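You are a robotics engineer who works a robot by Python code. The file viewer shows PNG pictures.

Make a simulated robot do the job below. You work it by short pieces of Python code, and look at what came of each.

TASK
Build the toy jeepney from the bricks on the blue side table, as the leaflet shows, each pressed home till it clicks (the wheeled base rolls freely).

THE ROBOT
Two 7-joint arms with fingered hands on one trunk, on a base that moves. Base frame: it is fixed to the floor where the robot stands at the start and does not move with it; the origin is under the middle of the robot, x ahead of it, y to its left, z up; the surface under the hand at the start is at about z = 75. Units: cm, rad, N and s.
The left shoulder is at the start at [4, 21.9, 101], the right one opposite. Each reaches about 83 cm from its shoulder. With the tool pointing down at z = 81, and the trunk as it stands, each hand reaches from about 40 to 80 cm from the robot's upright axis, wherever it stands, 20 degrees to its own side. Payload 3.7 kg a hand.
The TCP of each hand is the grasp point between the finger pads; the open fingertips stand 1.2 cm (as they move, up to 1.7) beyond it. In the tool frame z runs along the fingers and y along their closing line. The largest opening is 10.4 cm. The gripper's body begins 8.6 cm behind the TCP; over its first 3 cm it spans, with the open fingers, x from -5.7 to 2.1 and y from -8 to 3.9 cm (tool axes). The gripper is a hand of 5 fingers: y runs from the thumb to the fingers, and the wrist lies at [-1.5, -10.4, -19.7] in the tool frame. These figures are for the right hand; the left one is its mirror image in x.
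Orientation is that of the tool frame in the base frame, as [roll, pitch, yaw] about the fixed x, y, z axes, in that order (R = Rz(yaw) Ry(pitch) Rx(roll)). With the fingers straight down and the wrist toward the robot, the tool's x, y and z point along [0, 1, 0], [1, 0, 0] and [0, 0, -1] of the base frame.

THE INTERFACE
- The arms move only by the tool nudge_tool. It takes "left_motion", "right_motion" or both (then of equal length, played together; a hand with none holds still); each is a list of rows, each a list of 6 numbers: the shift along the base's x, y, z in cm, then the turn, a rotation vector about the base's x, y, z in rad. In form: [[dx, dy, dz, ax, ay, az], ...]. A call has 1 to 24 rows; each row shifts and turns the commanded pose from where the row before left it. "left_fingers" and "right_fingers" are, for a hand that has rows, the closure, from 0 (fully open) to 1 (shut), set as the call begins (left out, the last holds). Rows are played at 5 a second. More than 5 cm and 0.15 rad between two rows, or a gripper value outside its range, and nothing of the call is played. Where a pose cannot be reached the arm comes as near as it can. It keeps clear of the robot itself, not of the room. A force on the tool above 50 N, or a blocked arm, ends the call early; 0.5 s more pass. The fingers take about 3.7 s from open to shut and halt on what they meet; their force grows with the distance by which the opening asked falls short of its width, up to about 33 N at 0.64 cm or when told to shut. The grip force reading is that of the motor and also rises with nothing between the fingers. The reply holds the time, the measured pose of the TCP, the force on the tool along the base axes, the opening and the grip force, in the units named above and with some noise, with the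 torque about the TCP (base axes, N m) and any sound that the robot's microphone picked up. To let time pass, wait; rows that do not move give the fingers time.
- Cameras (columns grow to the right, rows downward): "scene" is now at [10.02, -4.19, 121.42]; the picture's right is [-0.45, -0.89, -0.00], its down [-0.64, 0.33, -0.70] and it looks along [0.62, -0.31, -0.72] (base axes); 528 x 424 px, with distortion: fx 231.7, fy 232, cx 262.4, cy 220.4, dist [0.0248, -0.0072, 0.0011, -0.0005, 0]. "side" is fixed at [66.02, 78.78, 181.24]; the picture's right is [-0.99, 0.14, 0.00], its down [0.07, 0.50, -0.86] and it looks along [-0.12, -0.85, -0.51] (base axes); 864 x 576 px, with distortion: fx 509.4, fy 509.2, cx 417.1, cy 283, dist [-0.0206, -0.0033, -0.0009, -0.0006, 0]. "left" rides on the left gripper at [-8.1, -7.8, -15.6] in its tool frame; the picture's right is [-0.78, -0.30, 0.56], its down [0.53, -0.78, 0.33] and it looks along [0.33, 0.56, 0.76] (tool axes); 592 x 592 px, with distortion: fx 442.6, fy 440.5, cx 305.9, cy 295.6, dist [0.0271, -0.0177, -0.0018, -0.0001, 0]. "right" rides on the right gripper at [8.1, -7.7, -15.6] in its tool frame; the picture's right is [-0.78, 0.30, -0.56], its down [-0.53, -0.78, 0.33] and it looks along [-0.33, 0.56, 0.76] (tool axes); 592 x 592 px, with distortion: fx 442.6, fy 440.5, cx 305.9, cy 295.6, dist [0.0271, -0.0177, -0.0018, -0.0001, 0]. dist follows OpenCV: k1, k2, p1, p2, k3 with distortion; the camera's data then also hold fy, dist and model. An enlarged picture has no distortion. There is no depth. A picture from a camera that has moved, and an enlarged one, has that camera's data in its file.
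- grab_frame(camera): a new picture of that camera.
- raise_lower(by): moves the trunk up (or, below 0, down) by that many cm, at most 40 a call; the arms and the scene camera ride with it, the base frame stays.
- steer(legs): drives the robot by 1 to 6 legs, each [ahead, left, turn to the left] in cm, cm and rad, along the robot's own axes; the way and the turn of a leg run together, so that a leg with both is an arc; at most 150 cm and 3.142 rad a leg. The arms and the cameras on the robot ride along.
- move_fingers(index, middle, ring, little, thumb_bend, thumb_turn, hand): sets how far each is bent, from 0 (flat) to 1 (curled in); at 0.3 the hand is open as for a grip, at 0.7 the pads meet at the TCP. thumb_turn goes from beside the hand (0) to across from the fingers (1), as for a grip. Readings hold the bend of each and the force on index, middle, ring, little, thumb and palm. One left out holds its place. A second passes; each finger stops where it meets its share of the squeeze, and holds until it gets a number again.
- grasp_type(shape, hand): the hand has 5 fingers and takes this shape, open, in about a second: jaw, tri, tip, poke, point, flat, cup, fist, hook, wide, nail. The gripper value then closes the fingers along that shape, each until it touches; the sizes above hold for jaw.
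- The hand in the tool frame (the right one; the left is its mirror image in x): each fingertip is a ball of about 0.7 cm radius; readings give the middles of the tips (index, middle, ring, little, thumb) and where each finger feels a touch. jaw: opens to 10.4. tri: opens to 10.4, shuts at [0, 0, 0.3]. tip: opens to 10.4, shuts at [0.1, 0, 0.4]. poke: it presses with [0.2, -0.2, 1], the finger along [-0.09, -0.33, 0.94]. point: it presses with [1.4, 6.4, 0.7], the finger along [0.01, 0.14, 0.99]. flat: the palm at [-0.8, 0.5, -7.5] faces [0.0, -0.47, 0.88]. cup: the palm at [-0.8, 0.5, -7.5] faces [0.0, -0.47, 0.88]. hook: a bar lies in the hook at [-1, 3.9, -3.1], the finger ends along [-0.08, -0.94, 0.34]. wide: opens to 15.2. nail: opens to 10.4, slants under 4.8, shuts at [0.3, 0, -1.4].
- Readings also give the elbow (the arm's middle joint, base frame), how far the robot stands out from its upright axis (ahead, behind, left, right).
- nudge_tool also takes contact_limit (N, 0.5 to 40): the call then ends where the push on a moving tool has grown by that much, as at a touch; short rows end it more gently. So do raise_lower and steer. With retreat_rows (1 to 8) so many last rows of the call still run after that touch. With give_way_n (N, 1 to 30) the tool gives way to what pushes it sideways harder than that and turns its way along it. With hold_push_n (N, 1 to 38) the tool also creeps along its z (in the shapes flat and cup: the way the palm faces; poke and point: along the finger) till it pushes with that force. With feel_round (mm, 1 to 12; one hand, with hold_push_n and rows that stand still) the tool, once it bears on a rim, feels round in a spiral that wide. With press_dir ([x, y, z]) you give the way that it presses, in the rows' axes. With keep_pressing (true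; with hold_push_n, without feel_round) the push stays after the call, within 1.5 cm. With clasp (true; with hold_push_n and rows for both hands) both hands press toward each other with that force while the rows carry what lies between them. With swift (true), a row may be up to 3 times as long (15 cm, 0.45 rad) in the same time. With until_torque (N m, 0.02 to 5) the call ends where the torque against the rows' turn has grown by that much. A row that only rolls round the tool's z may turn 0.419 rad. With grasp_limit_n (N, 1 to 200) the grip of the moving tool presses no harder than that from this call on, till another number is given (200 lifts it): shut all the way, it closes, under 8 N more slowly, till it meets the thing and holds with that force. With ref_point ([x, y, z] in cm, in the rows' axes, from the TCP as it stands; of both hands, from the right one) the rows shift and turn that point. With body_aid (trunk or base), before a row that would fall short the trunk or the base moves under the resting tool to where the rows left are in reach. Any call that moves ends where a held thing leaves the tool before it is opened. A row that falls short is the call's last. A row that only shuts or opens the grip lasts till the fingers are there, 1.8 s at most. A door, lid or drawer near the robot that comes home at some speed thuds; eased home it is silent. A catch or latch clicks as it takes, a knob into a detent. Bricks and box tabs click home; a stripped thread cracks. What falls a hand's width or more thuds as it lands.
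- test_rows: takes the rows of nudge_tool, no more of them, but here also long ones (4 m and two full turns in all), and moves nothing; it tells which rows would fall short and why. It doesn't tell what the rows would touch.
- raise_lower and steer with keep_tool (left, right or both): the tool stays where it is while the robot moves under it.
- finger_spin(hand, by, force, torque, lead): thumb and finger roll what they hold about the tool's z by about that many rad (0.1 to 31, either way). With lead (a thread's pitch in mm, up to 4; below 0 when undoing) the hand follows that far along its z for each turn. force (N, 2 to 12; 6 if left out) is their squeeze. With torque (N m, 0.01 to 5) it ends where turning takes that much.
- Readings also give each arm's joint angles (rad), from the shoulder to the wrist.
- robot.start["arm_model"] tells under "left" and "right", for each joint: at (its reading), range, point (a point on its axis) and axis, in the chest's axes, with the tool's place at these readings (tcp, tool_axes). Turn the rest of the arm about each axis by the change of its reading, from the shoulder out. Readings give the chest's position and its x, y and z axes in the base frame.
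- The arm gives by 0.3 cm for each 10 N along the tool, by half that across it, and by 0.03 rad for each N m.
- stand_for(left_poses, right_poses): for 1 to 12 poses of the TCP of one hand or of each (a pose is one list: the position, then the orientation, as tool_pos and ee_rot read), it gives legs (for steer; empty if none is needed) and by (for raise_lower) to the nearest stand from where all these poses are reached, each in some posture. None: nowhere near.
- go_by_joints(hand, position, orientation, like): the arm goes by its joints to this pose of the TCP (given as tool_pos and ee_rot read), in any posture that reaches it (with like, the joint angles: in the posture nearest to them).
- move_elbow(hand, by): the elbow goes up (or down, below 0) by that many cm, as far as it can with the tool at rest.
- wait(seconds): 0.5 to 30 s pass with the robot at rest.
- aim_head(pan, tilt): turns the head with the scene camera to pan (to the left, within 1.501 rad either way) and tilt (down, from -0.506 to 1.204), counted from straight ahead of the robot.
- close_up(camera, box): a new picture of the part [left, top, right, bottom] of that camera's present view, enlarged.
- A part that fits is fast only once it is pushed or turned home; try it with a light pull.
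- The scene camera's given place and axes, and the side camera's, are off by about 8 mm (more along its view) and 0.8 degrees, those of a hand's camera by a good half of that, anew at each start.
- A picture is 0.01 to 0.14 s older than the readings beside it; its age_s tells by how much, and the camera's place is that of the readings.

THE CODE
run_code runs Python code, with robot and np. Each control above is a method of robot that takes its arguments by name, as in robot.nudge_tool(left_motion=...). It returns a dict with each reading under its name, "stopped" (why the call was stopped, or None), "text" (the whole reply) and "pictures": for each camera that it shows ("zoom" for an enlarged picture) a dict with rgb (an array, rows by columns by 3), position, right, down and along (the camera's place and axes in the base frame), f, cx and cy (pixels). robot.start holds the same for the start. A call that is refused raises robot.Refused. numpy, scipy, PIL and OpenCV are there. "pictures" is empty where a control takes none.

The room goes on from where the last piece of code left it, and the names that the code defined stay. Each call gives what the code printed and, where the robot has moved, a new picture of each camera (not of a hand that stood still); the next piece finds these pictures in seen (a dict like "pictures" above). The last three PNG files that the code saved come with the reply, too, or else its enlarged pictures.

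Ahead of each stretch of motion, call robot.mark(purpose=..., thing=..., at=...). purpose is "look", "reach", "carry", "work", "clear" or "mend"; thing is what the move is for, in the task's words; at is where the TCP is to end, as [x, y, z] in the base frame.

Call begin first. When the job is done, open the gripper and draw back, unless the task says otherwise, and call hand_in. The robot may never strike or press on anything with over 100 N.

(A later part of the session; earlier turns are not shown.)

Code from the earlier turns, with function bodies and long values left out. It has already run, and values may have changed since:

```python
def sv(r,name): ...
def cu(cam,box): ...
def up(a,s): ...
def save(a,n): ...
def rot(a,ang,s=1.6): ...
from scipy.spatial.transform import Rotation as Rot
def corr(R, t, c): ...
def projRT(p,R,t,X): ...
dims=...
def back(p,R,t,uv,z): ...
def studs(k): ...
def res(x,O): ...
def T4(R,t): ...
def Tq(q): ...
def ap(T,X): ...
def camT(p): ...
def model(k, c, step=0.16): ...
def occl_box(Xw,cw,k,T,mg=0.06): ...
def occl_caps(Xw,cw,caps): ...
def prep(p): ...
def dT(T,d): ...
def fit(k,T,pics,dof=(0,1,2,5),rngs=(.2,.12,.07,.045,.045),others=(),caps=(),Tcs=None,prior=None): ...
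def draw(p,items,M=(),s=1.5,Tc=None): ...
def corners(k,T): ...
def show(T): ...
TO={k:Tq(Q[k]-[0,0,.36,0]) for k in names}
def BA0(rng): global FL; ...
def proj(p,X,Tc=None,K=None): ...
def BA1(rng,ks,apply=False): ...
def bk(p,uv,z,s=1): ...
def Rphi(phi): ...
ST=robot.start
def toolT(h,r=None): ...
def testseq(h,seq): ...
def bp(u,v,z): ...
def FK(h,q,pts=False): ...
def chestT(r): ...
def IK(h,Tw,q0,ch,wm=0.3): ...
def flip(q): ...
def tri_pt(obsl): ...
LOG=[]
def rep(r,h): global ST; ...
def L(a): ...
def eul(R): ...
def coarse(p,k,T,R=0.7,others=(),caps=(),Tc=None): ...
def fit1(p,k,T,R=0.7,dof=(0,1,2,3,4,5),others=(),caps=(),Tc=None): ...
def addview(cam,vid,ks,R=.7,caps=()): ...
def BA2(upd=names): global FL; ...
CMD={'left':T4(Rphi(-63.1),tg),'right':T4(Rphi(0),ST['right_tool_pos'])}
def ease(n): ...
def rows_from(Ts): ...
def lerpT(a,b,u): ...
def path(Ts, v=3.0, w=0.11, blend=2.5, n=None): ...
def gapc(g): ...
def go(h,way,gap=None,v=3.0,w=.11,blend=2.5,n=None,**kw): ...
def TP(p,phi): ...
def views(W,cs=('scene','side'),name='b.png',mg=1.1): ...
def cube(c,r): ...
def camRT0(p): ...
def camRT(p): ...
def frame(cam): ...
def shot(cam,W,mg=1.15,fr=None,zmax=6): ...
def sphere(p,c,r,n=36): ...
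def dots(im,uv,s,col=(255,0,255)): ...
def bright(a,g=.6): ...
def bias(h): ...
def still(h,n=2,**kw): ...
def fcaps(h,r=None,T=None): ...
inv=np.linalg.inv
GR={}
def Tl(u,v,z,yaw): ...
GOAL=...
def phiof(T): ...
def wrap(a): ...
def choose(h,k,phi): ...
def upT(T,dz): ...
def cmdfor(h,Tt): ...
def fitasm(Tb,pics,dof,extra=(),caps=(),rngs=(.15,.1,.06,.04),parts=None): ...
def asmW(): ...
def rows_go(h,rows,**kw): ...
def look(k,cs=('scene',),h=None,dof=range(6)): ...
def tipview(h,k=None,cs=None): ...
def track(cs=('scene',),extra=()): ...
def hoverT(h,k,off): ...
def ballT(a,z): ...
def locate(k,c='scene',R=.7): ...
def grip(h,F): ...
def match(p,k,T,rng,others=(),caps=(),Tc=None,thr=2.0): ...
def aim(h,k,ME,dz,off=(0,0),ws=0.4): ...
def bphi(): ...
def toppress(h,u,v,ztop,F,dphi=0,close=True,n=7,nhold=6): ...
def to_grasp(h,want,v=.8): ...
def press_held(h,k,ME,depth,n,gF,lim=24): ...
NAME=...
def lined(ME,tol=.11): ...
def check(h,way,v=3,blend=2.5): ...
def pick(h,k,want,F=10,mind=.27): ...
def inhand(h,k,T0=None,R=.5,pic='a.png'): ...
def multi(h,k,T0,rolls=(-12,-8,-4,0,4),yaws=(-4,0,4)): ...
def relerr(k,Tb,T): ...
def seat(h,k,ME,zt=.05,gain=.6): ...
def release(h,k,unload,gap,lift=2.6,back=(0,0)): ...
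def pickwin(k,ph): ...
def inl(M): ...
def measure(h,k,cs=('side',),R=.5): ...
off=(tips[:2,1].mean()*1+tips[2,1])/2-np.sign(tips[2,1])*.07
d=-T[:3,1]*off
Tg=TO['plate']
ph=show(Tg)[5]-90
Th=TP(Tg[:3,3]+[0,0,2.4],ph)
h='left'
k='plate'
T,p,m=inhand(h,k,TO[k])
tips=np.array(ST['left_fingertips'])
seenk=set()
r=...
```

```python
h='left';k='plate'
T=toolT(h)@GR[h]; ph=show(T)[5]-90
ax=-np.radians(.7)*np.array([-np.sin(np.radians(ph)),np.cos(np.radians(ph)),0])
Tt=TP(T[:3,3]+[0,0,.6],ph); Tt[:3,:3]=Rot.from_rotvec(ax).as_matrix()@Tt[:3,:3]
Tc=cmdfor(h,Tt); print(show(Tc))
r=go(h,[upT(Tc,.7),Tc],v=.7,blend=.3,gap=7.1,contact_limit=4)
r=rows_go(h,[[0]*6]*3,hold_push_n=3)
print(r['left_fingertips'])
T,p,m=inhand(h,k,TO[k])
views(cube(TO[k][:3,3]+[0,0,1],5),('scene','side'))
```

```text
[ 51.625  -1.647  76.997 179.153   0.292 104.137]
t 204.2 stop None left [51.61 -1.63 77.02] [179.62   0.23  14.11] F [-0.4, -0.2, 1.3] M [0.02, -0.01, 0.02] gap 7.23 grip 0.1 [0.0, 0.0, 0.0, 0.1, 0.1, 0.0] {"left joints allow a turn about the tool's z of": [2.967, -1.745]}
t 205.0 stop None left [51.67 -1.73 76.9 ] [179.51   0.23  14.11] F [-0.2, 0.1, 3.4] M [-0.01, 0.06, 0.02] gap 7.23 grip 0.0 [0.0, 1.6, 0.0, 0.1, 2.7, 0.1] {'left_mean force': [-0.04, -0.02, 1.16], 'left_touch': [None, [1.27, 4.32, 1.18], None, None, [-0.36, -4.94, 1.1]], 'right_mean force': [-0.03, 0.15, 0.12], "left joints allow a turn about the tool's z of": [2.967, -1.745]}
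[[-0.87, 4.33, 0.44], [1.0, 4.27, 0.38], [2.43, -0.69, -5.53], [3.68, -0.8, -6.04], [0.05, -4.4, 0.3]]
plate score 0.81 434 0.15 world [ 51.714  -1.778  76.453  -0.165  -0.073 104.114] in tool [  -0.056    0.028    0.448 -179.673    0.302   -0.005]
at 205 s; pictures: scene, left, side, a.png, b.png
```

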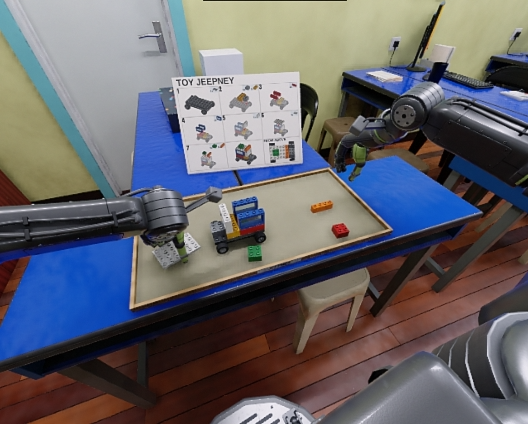

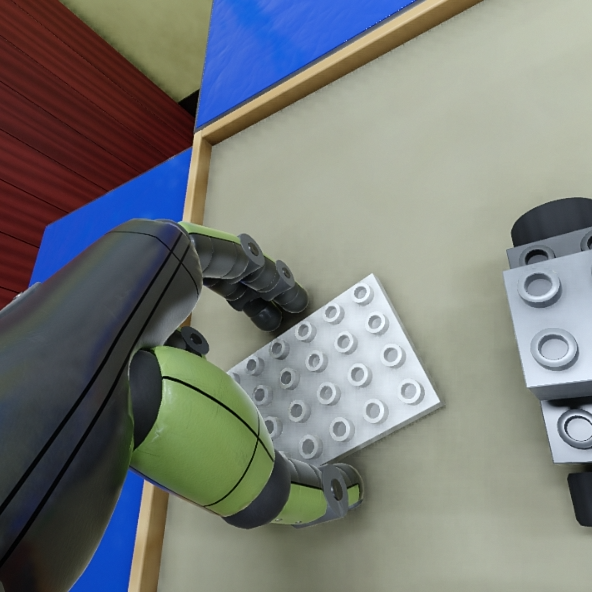

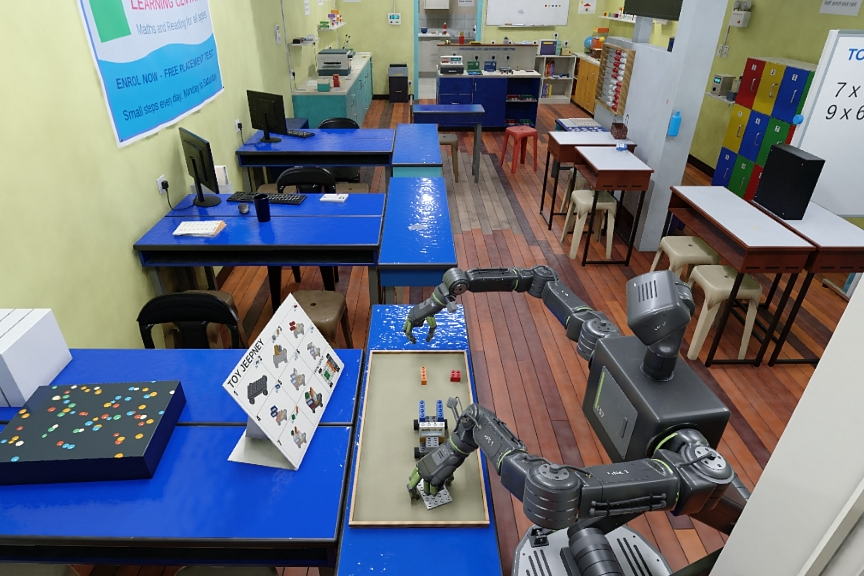

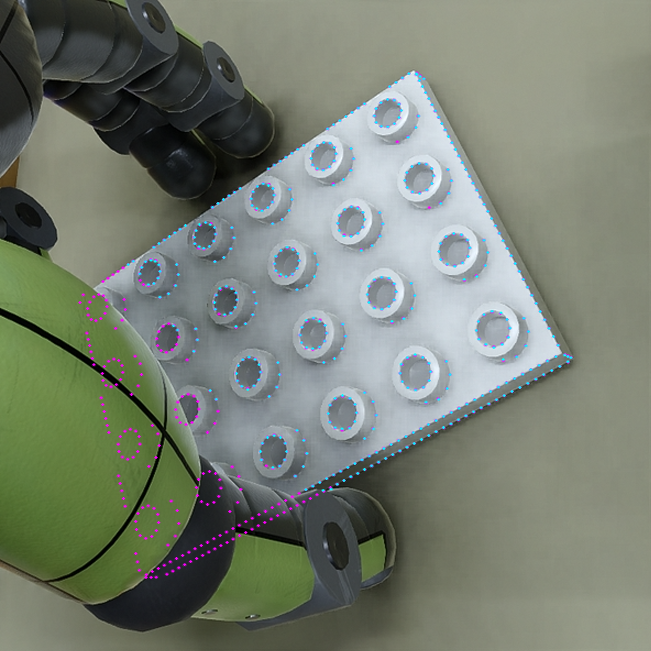

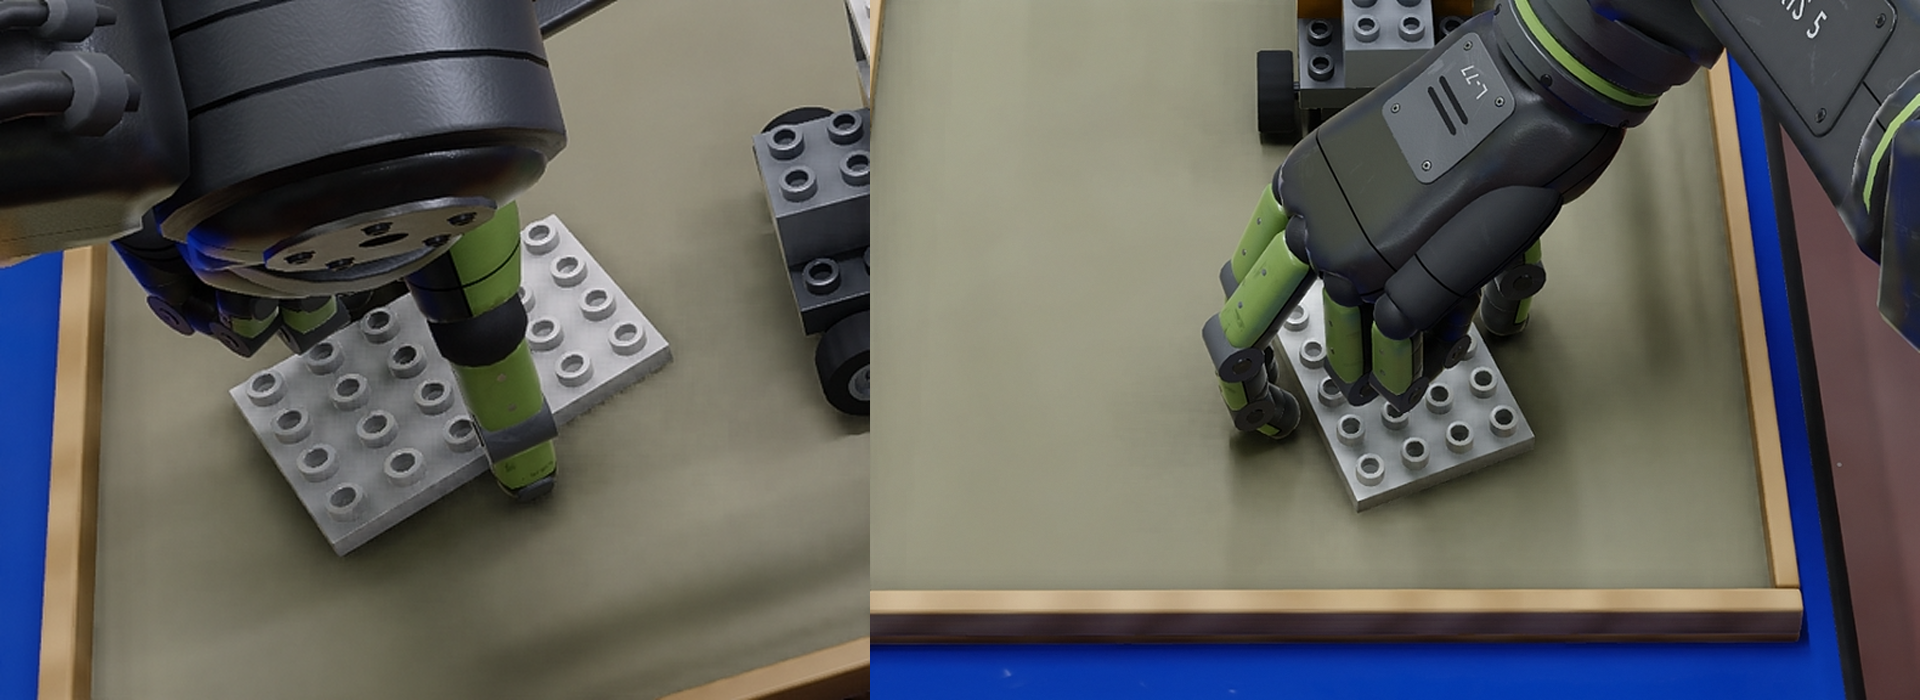

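```python
r=rows_go(h,[[0]*6]*2,left_fingers=1.0,grasp_limit_n=5,hold_push_n=3)
if r['left_grip_force']<3.5: r=rows_go(h,[[0]*6],left_fingers=1.0)
print(r['left_fingertips'])
T,p,m=inhand(h,k,TO[k])
```

```text
t 206.7 stop None left [51.51 -1.77 76.86] [179.62   0.23  14.11] F [-0.1, -0.3, 4.3] M [-0.06, 0.09, 0.0] gap 5.89 grip 4.8 [1.8, 2.3, 0.0, 0.1, 5.9, 0.0] {'left_mean force': [-0.26, -0.29, 3.69], 'left_touch': [[-0.86, 3.02, 0.61], [0.93, 2.94, 0.7], None, None, [-0.03, -3.68, 0.7]], 'right_mean force': [0.12, 0.24, 0.4], "left joints allow a turn about the tool's z of": [2.967, -1.745]}
[[-0.85, 3.49, 0.4], [0.88, 3.56, 0.35], [2.54, -0.79, -5.94], [3.55, -0.78, -6.56], [-0.02, -3.97, 0.3]]
plate score 0.79 399 0.16 world [ 51.479  -1.835  76.394  -0.104  -0.107 103.919] in tool [  -0.053   -0.049    0.466 -179.725    0.335    0.19 ]
at 207 s; pictures: scene, left, side, a.png
```

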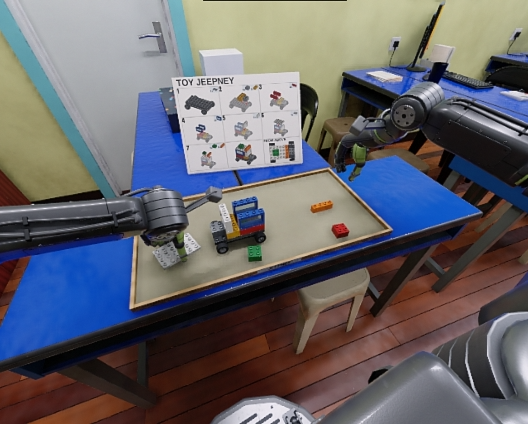

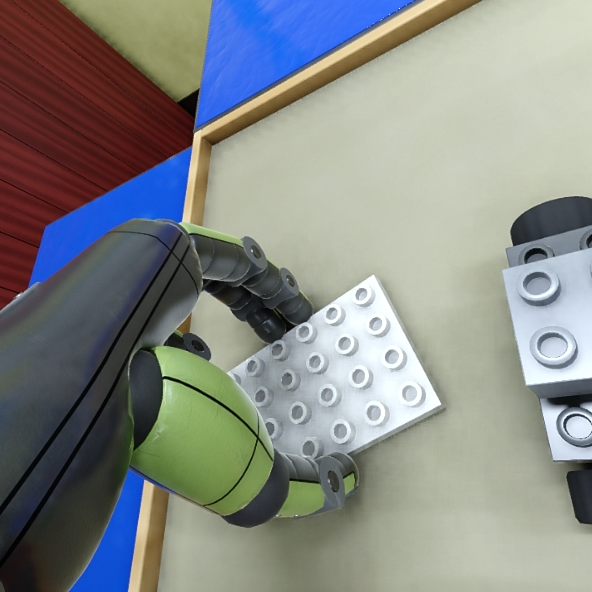

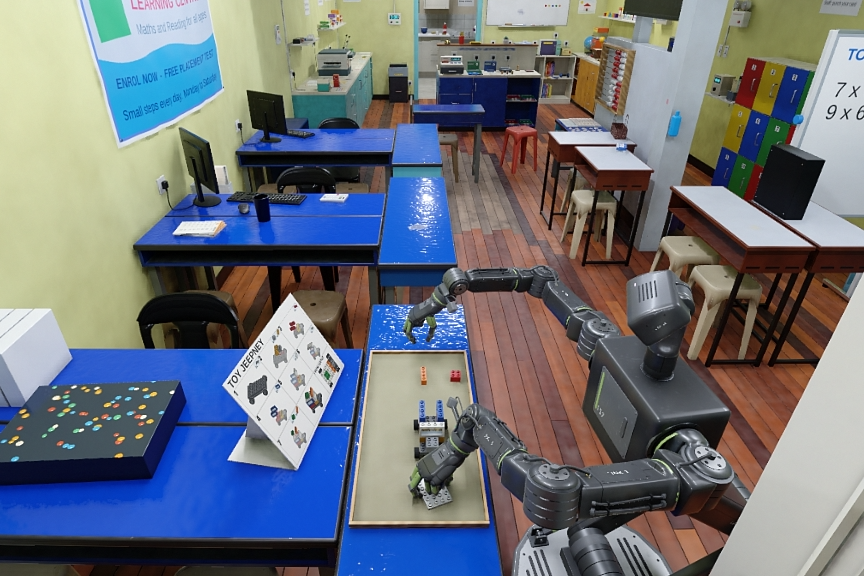

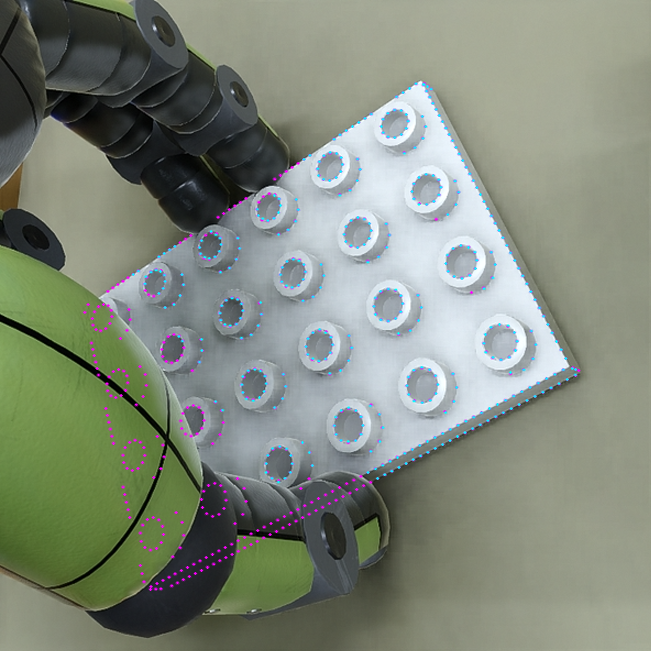

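```python
choose(h,k,-7)
robot.mark(purpose='carry',thing=NAME[k],at=L(hoverT(h,k,[0,0,0])[:3,3]))
r=rows_go(h,[[0,0,.3,0,0,0],[0,0,.5,0,0,0],[0,0,.6,0,0,0]])
print(r['left_fingertips'])
for i in range(3):
    T,p,m=inhand(h,k,R=.5)
views(cube(toolT(h)[:3,3],5),('scene','side'))
```

```text
t 208.0 stop stopped in row 3 (left hand): the held thing left the tool; the commanded pose is now the measured one left [51.59 -1.68 78.07] [179.62   0.23  14.11] F [-0.7, 1.4, -0.3] M [0.0, 0.01, 0.01] gap 3.62 grip 0.1 [0.0, 0.0, 0.1, 0.0, 0.0, 0.1] {"left joints allow a turn about the tool's z of": [2.967, -1.745], 'stopped in row 3 (left hand)': 'the held thing left the tool; the commanded pose is now the measured one'}
[[-0.91, 2.45, 0.39], [0.91, 2.52, 0.43], [2.5, -0.7, -5.55], [3.64, -0.81, -6.18], [-0.03, -2.63, 0.27]]
plate score 0.41 378 0.15 world [ 51.567  -1.771  76.398  -0.149  -0.069 104.022] in tool [  -0.076   -0.055    1.672 -179.771    0.298    0.087]
plate score 0.7 356 0.18 world [ 51.563  -1.771  76.408  -0.124  -0.128 104.018] in tool [  -0.075   -0.059    1.662 -179.746    0.357    0.091]
plate score 0.67 361 0.19 world [ 51.563  -1.769  76.408  -0.113  -0.132 104.04 ] in tool [  -0.073   -0.059    1.662 -179.735    0.361    0.069]
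at 209 s; pictures: scene, left, side, a.png, b.png
```

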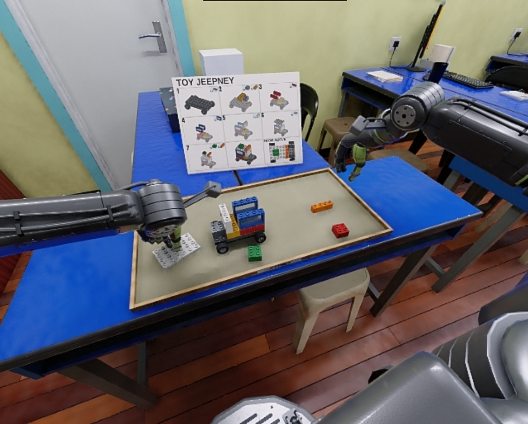

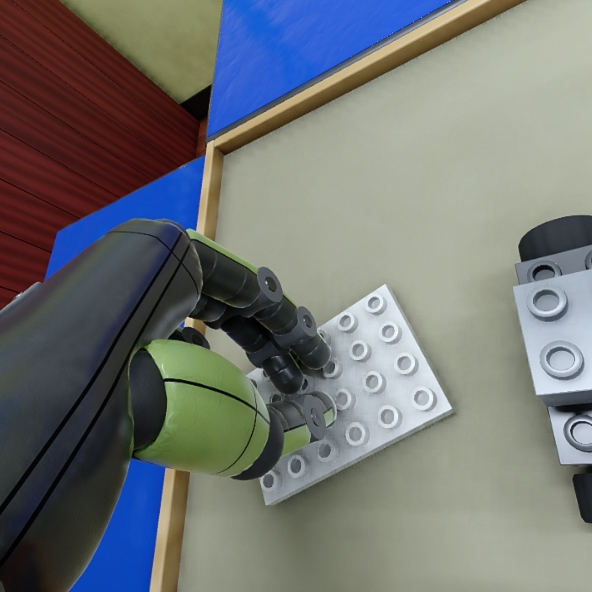

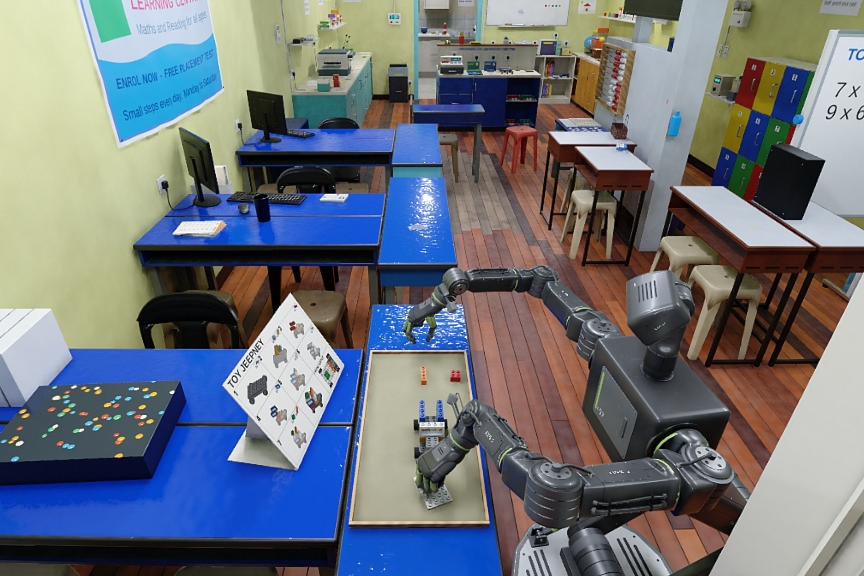

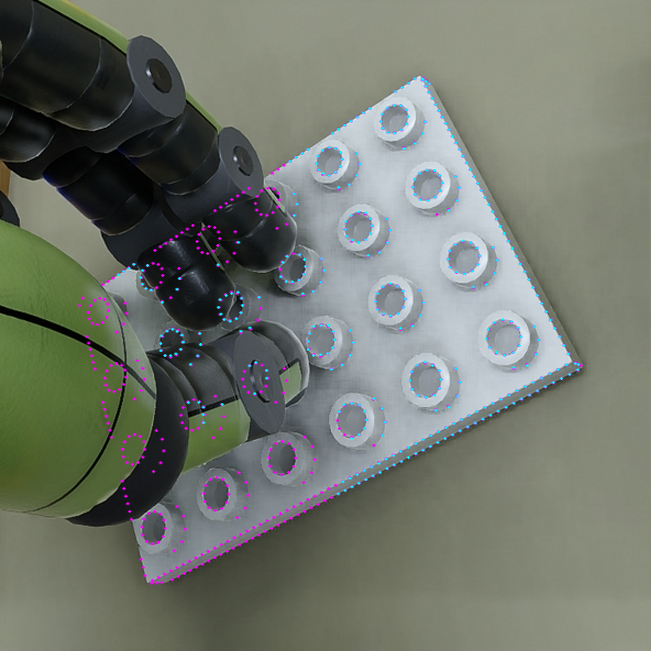

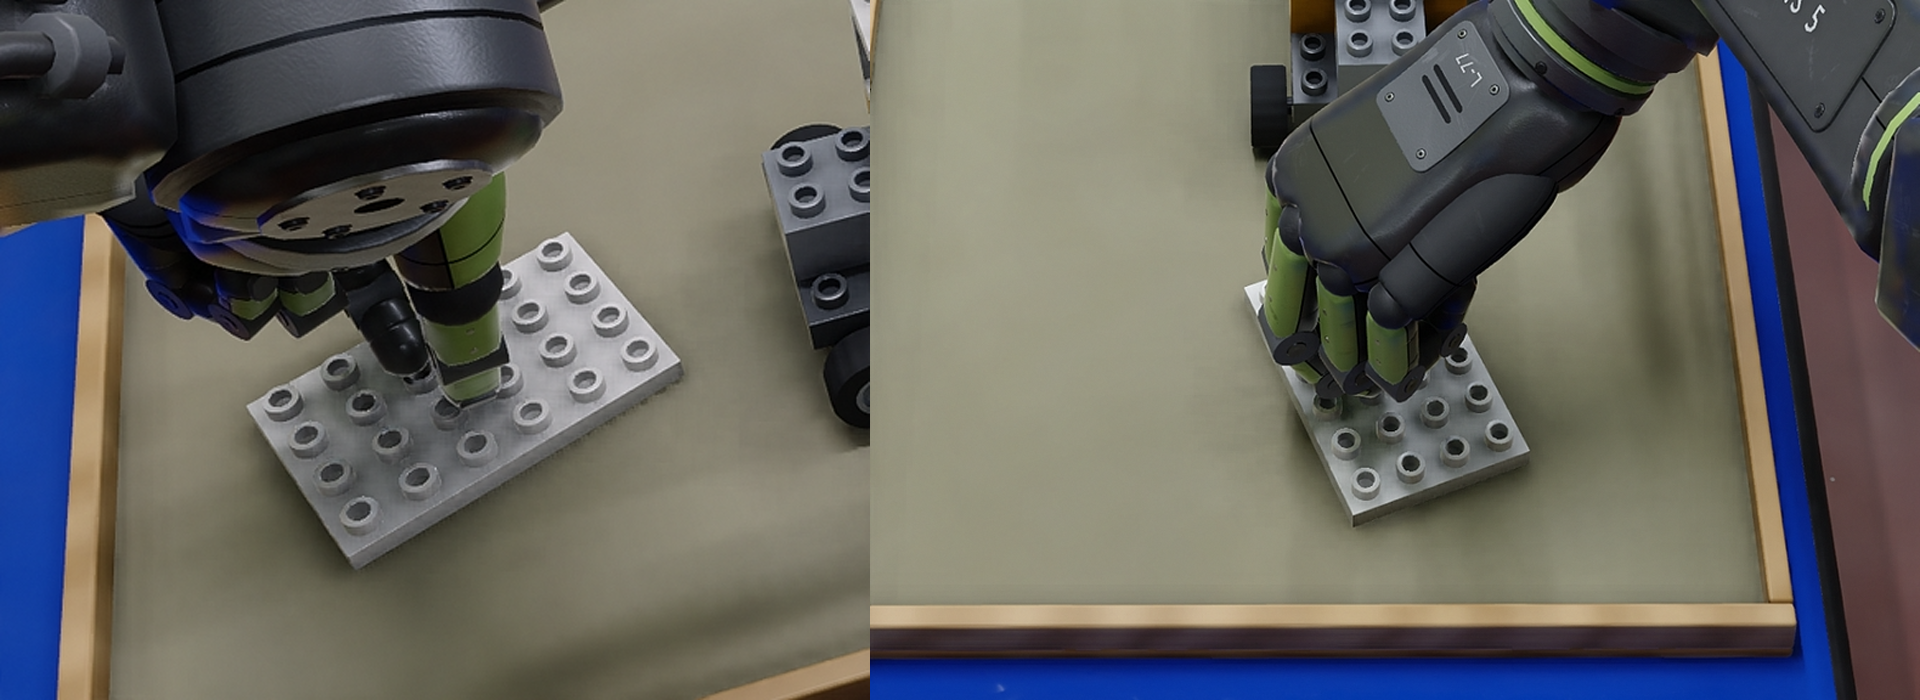

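```python
TO[k]=T.copy()
cL=ap(toolT('left'),[0,0,0]); cR=ap(toolT('right'),[0,0,0])
views(cube(cL,2.0),('left','scene'),'a.png')
views(cube(cR,2.3),('right','side'),'b.png')
views(cube(cR,2.3),('scene',),'c.png')
print([x for x in robot.start.keys()])
```

```text
['stopped', 'text', 'clock', 'left_tool_pos', 'left_ee_rot', 'left_contact_force', 'left_moment', 'left_finger_gap', 'left_grip_force', 'left_shape', 'left_bend', 'left_finger forces', 'left_fingertips', 'left_joint angles', 'left_elbow', 'right_tool_pos', 'right_ee_rot', 'right_contact_force', 'right_moment', 'right_finger_gap', 'right_grip_force', 'right_shape', 'right_bend', 'right_finger forces', 'right_fingertips', 'right_joint angles', 'right_elbow', 'trunk travel left (down, up)', 'robot x, y, heading', 'stands out', 'chest position', 'chest axes', 'head pan, tilt', 'pictures', 'arm_model']
at 209 s; pictures: a.png, b.png, c.png
```

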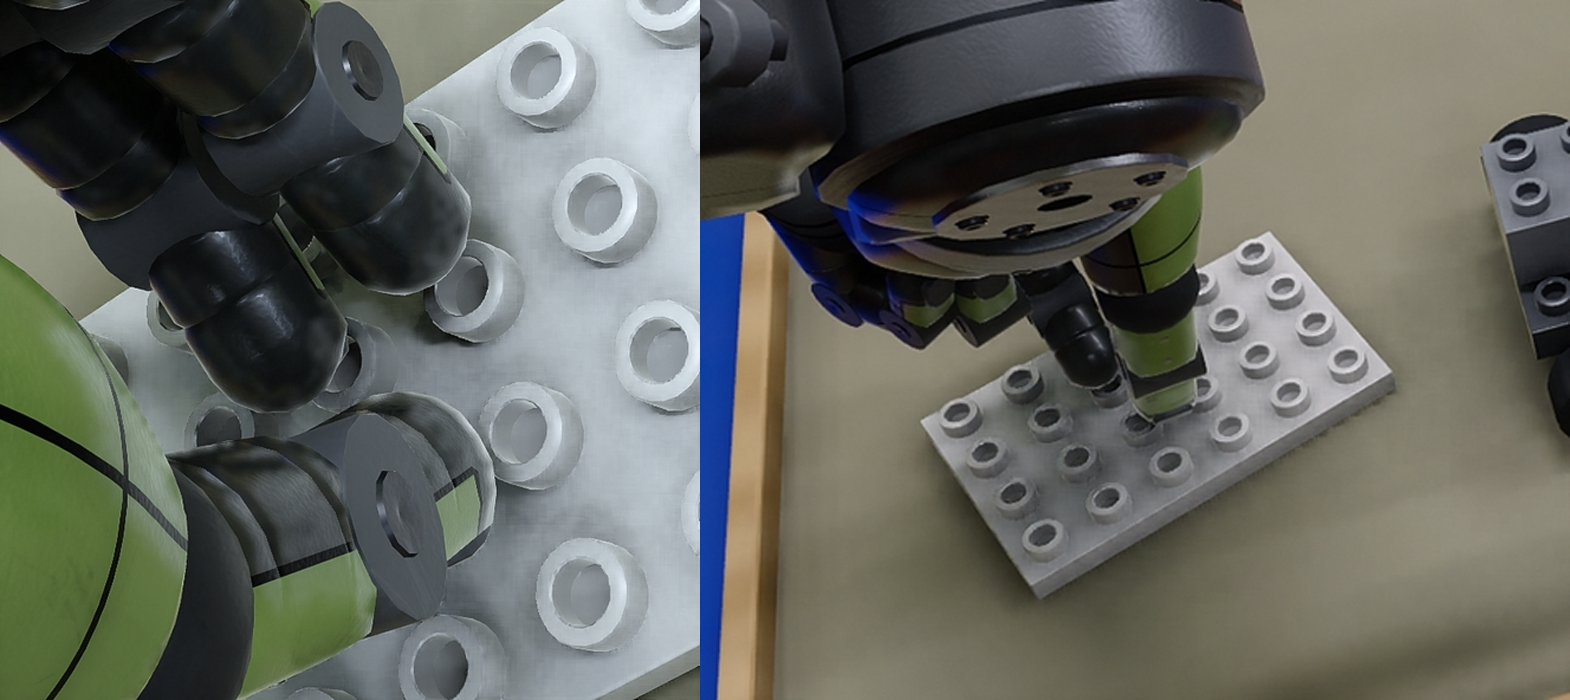

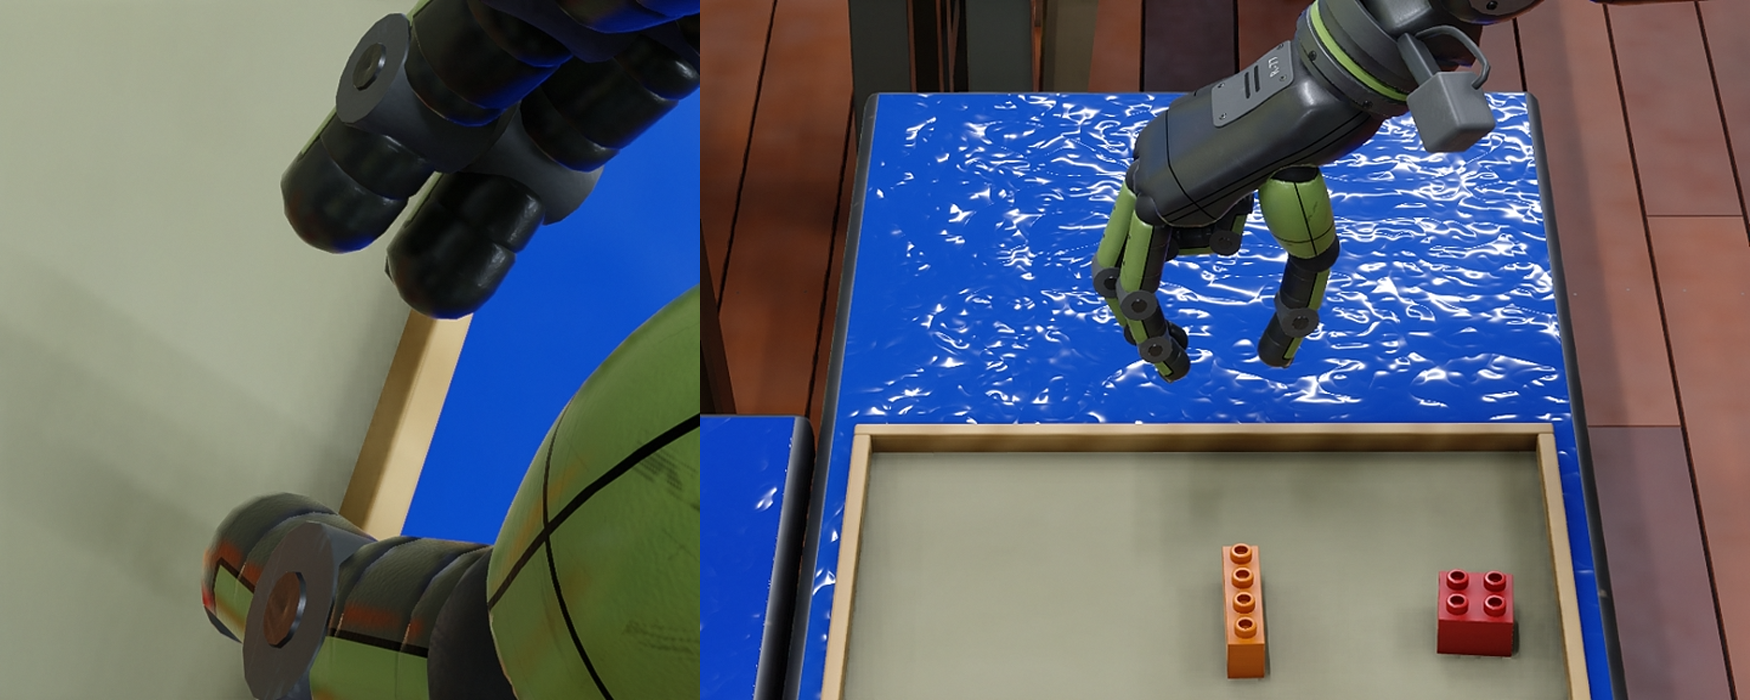

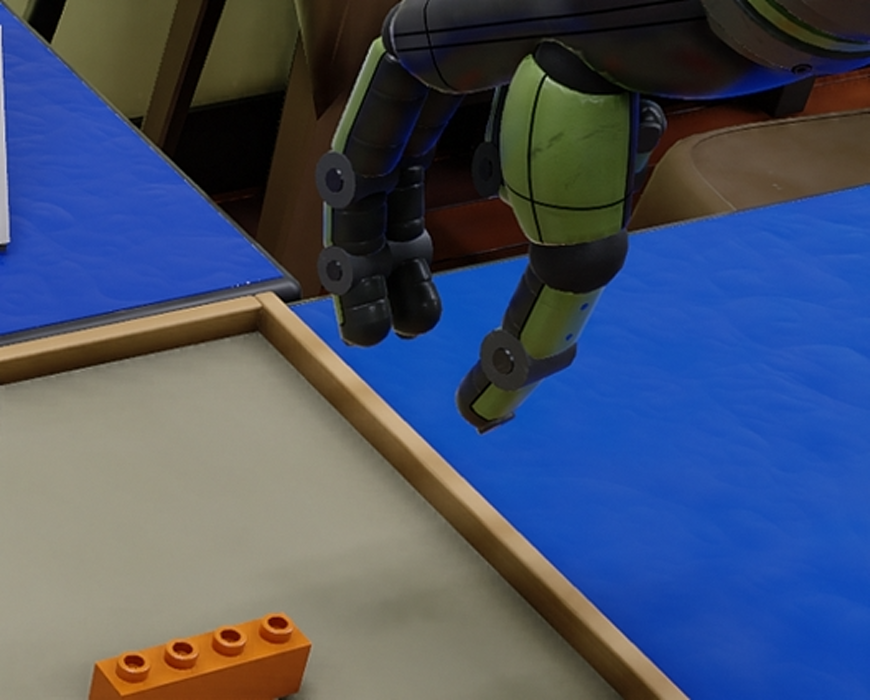

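```python
robot.mark(purpose='mend',thing=NAME[k],at=L(TO[k][:3,3]))
r=rows_go(h,[[0,0,.3,0,0,0],[0,0,.3,0,0,0]],left_fingers=gapc(7.0),grasp_limit_n=12)
r=rep(robot.grasp_type(shape='nail',hand='left'),h); print(r['left_fingertips'],r['left_bend'])
T,p,m=inhand(h,k,TO[k])
views(cube(toolT(h)[:3,3],6),('scene','side'))
```

```text
t 210.0 stop None left [51.7  -1.68 78.7 ] [179.62   0.23  14.11] F [0.0, 1.0, -0.7] M [-0.02, 0.0, 0.01] gap 7.12 grip 0.1 [0.0, 0.0, 0.0, 0.1, 0.1, 0.0] {"left joints allow a turn about the tool's z of": [2.967, -1.745]}
t 210.9 stop None left [51.7  -1.7  78.69] [179.62   0.23  14.11] F [0.3, 0.8, 0.0] M [-0.03, 0.0, 0.01] gap 9.66 grip 0.1 [0.0, 0.0, 0.0, 0.0, 0.0, 0.1] {}
[[-0.13, 5.78, 0.21], [0.87, -0.37, -4.33], [2.46, -0.66, -5.53], [3.64, -0.81, -6.18], [-0.07, -5.97, 0.24]] [0.32, 0.91, 0.95, 0.96, 0.3, 0.98]
plate score 0.81 505 0.16 world [ 51.678  -1.73   76.4    -0.071  -0.048 104.03 ] in tool [  -0.014   -0.044    2.29  -179.693    0.277    0.079]
at 212 s; pictures: scene, left, side, a.png, b.png
```

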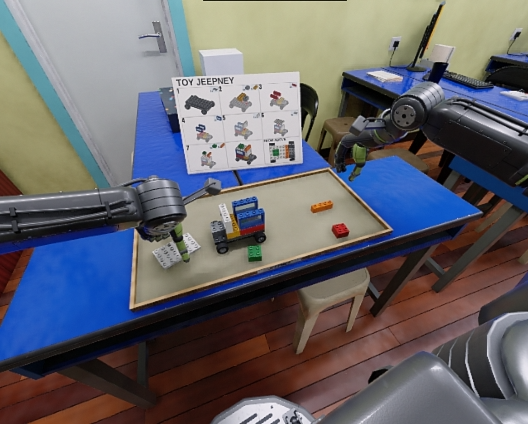

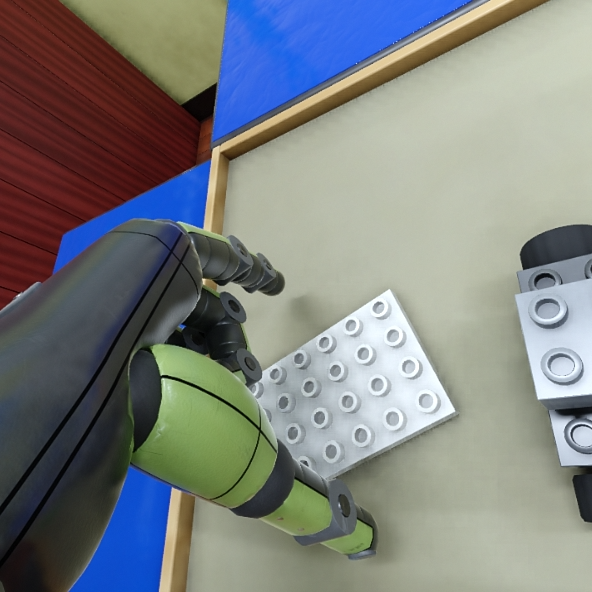

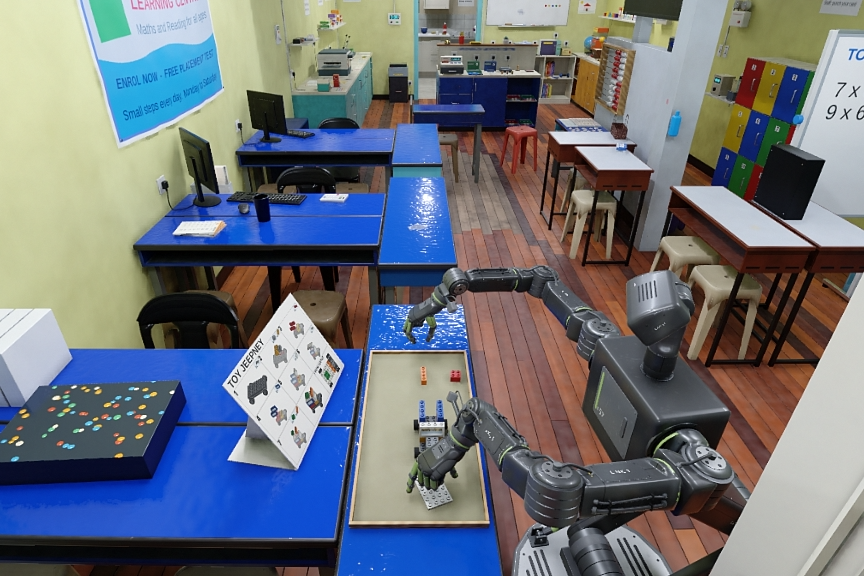

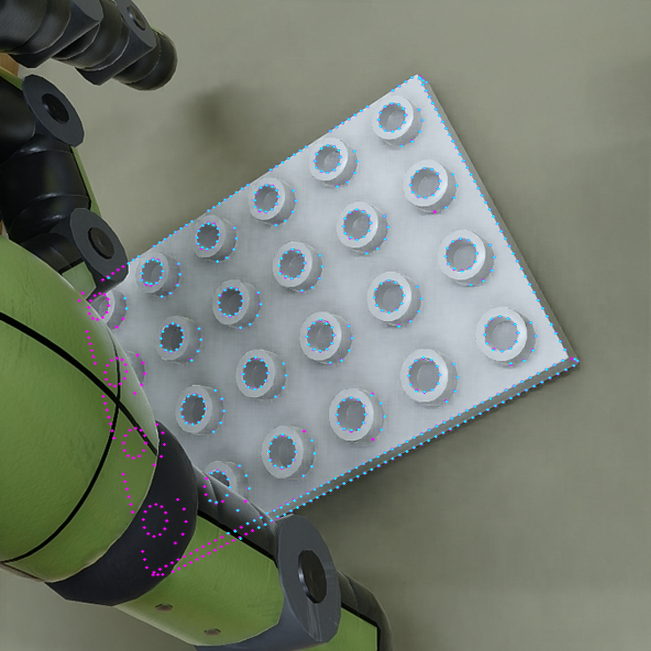

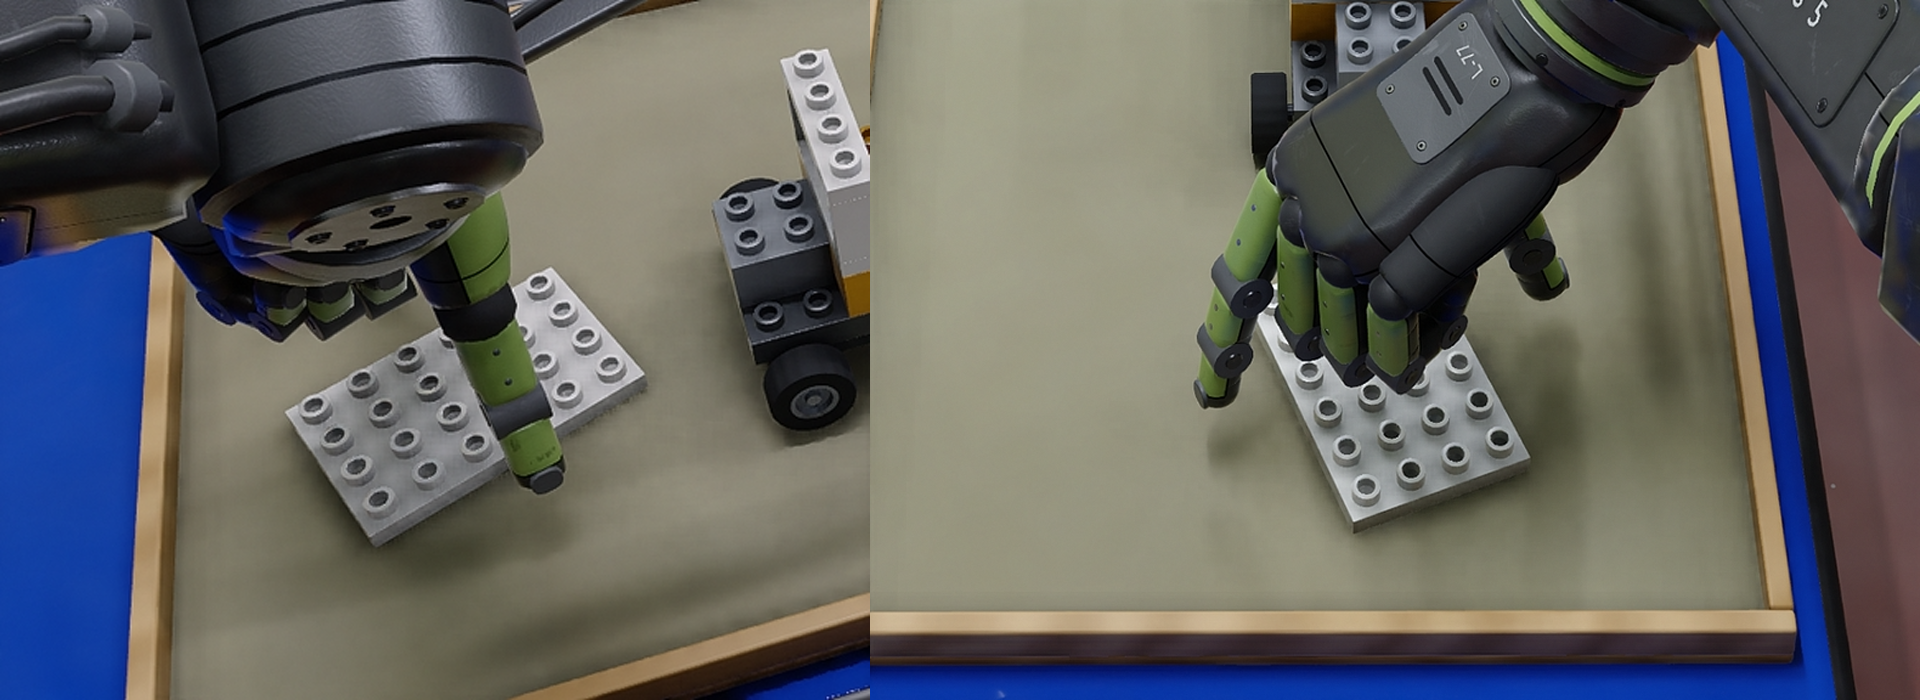

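```python
r=rows_go(h,[[0,0,-.15,0,0,0]]*5,left_fingers=gapc(6.7)); print(r['left_fingertips'],r['left_bend'])
T,p,m=inhand(h,k,TO[k],pic=None)
tp=np.array(r['left_fingertips'])
views(cube(ap(toolT(h),tp[0]-[0,0,1]),2.0),('left','side'),'a.png')
views(cube(ap(toolT(h),tp[4]-[0,0,1]),2.0),('left','side','scene'),'b.png')
```

```text
t 215.7 stop None left [51.7  -1.77 77.94] [179.62   0.23  14.11] F [-0.4, 0.9, 1.4] M [0.0, -0.01, 0.01] gap 6.63 grip 0.0 [0.0, 0.1, 0.0, 0.1, 0.0, 0.0] {"left joints allow a turn about the tool's z of": [2.967, -1.745]}
[[0.04, 3.94, 0.05], [0.85, -0.39, -4.75], [2.46, -0.66, -5.53], [3.64, -0.81, -6.18], [0.06, -4.13, -0.01]] [0.46, 0.93, 0.95, 0.96, 0.41, 1.0]
plate score 0.79 450 0.15 world [ 51.712  -1.82   76.378  -0.059  -0.039 104.007] in tool [  -0.045   -0.011    1.562 -179.681    0.267    0.101]
at 216 s; pictures: scene, left, side, a.png
```

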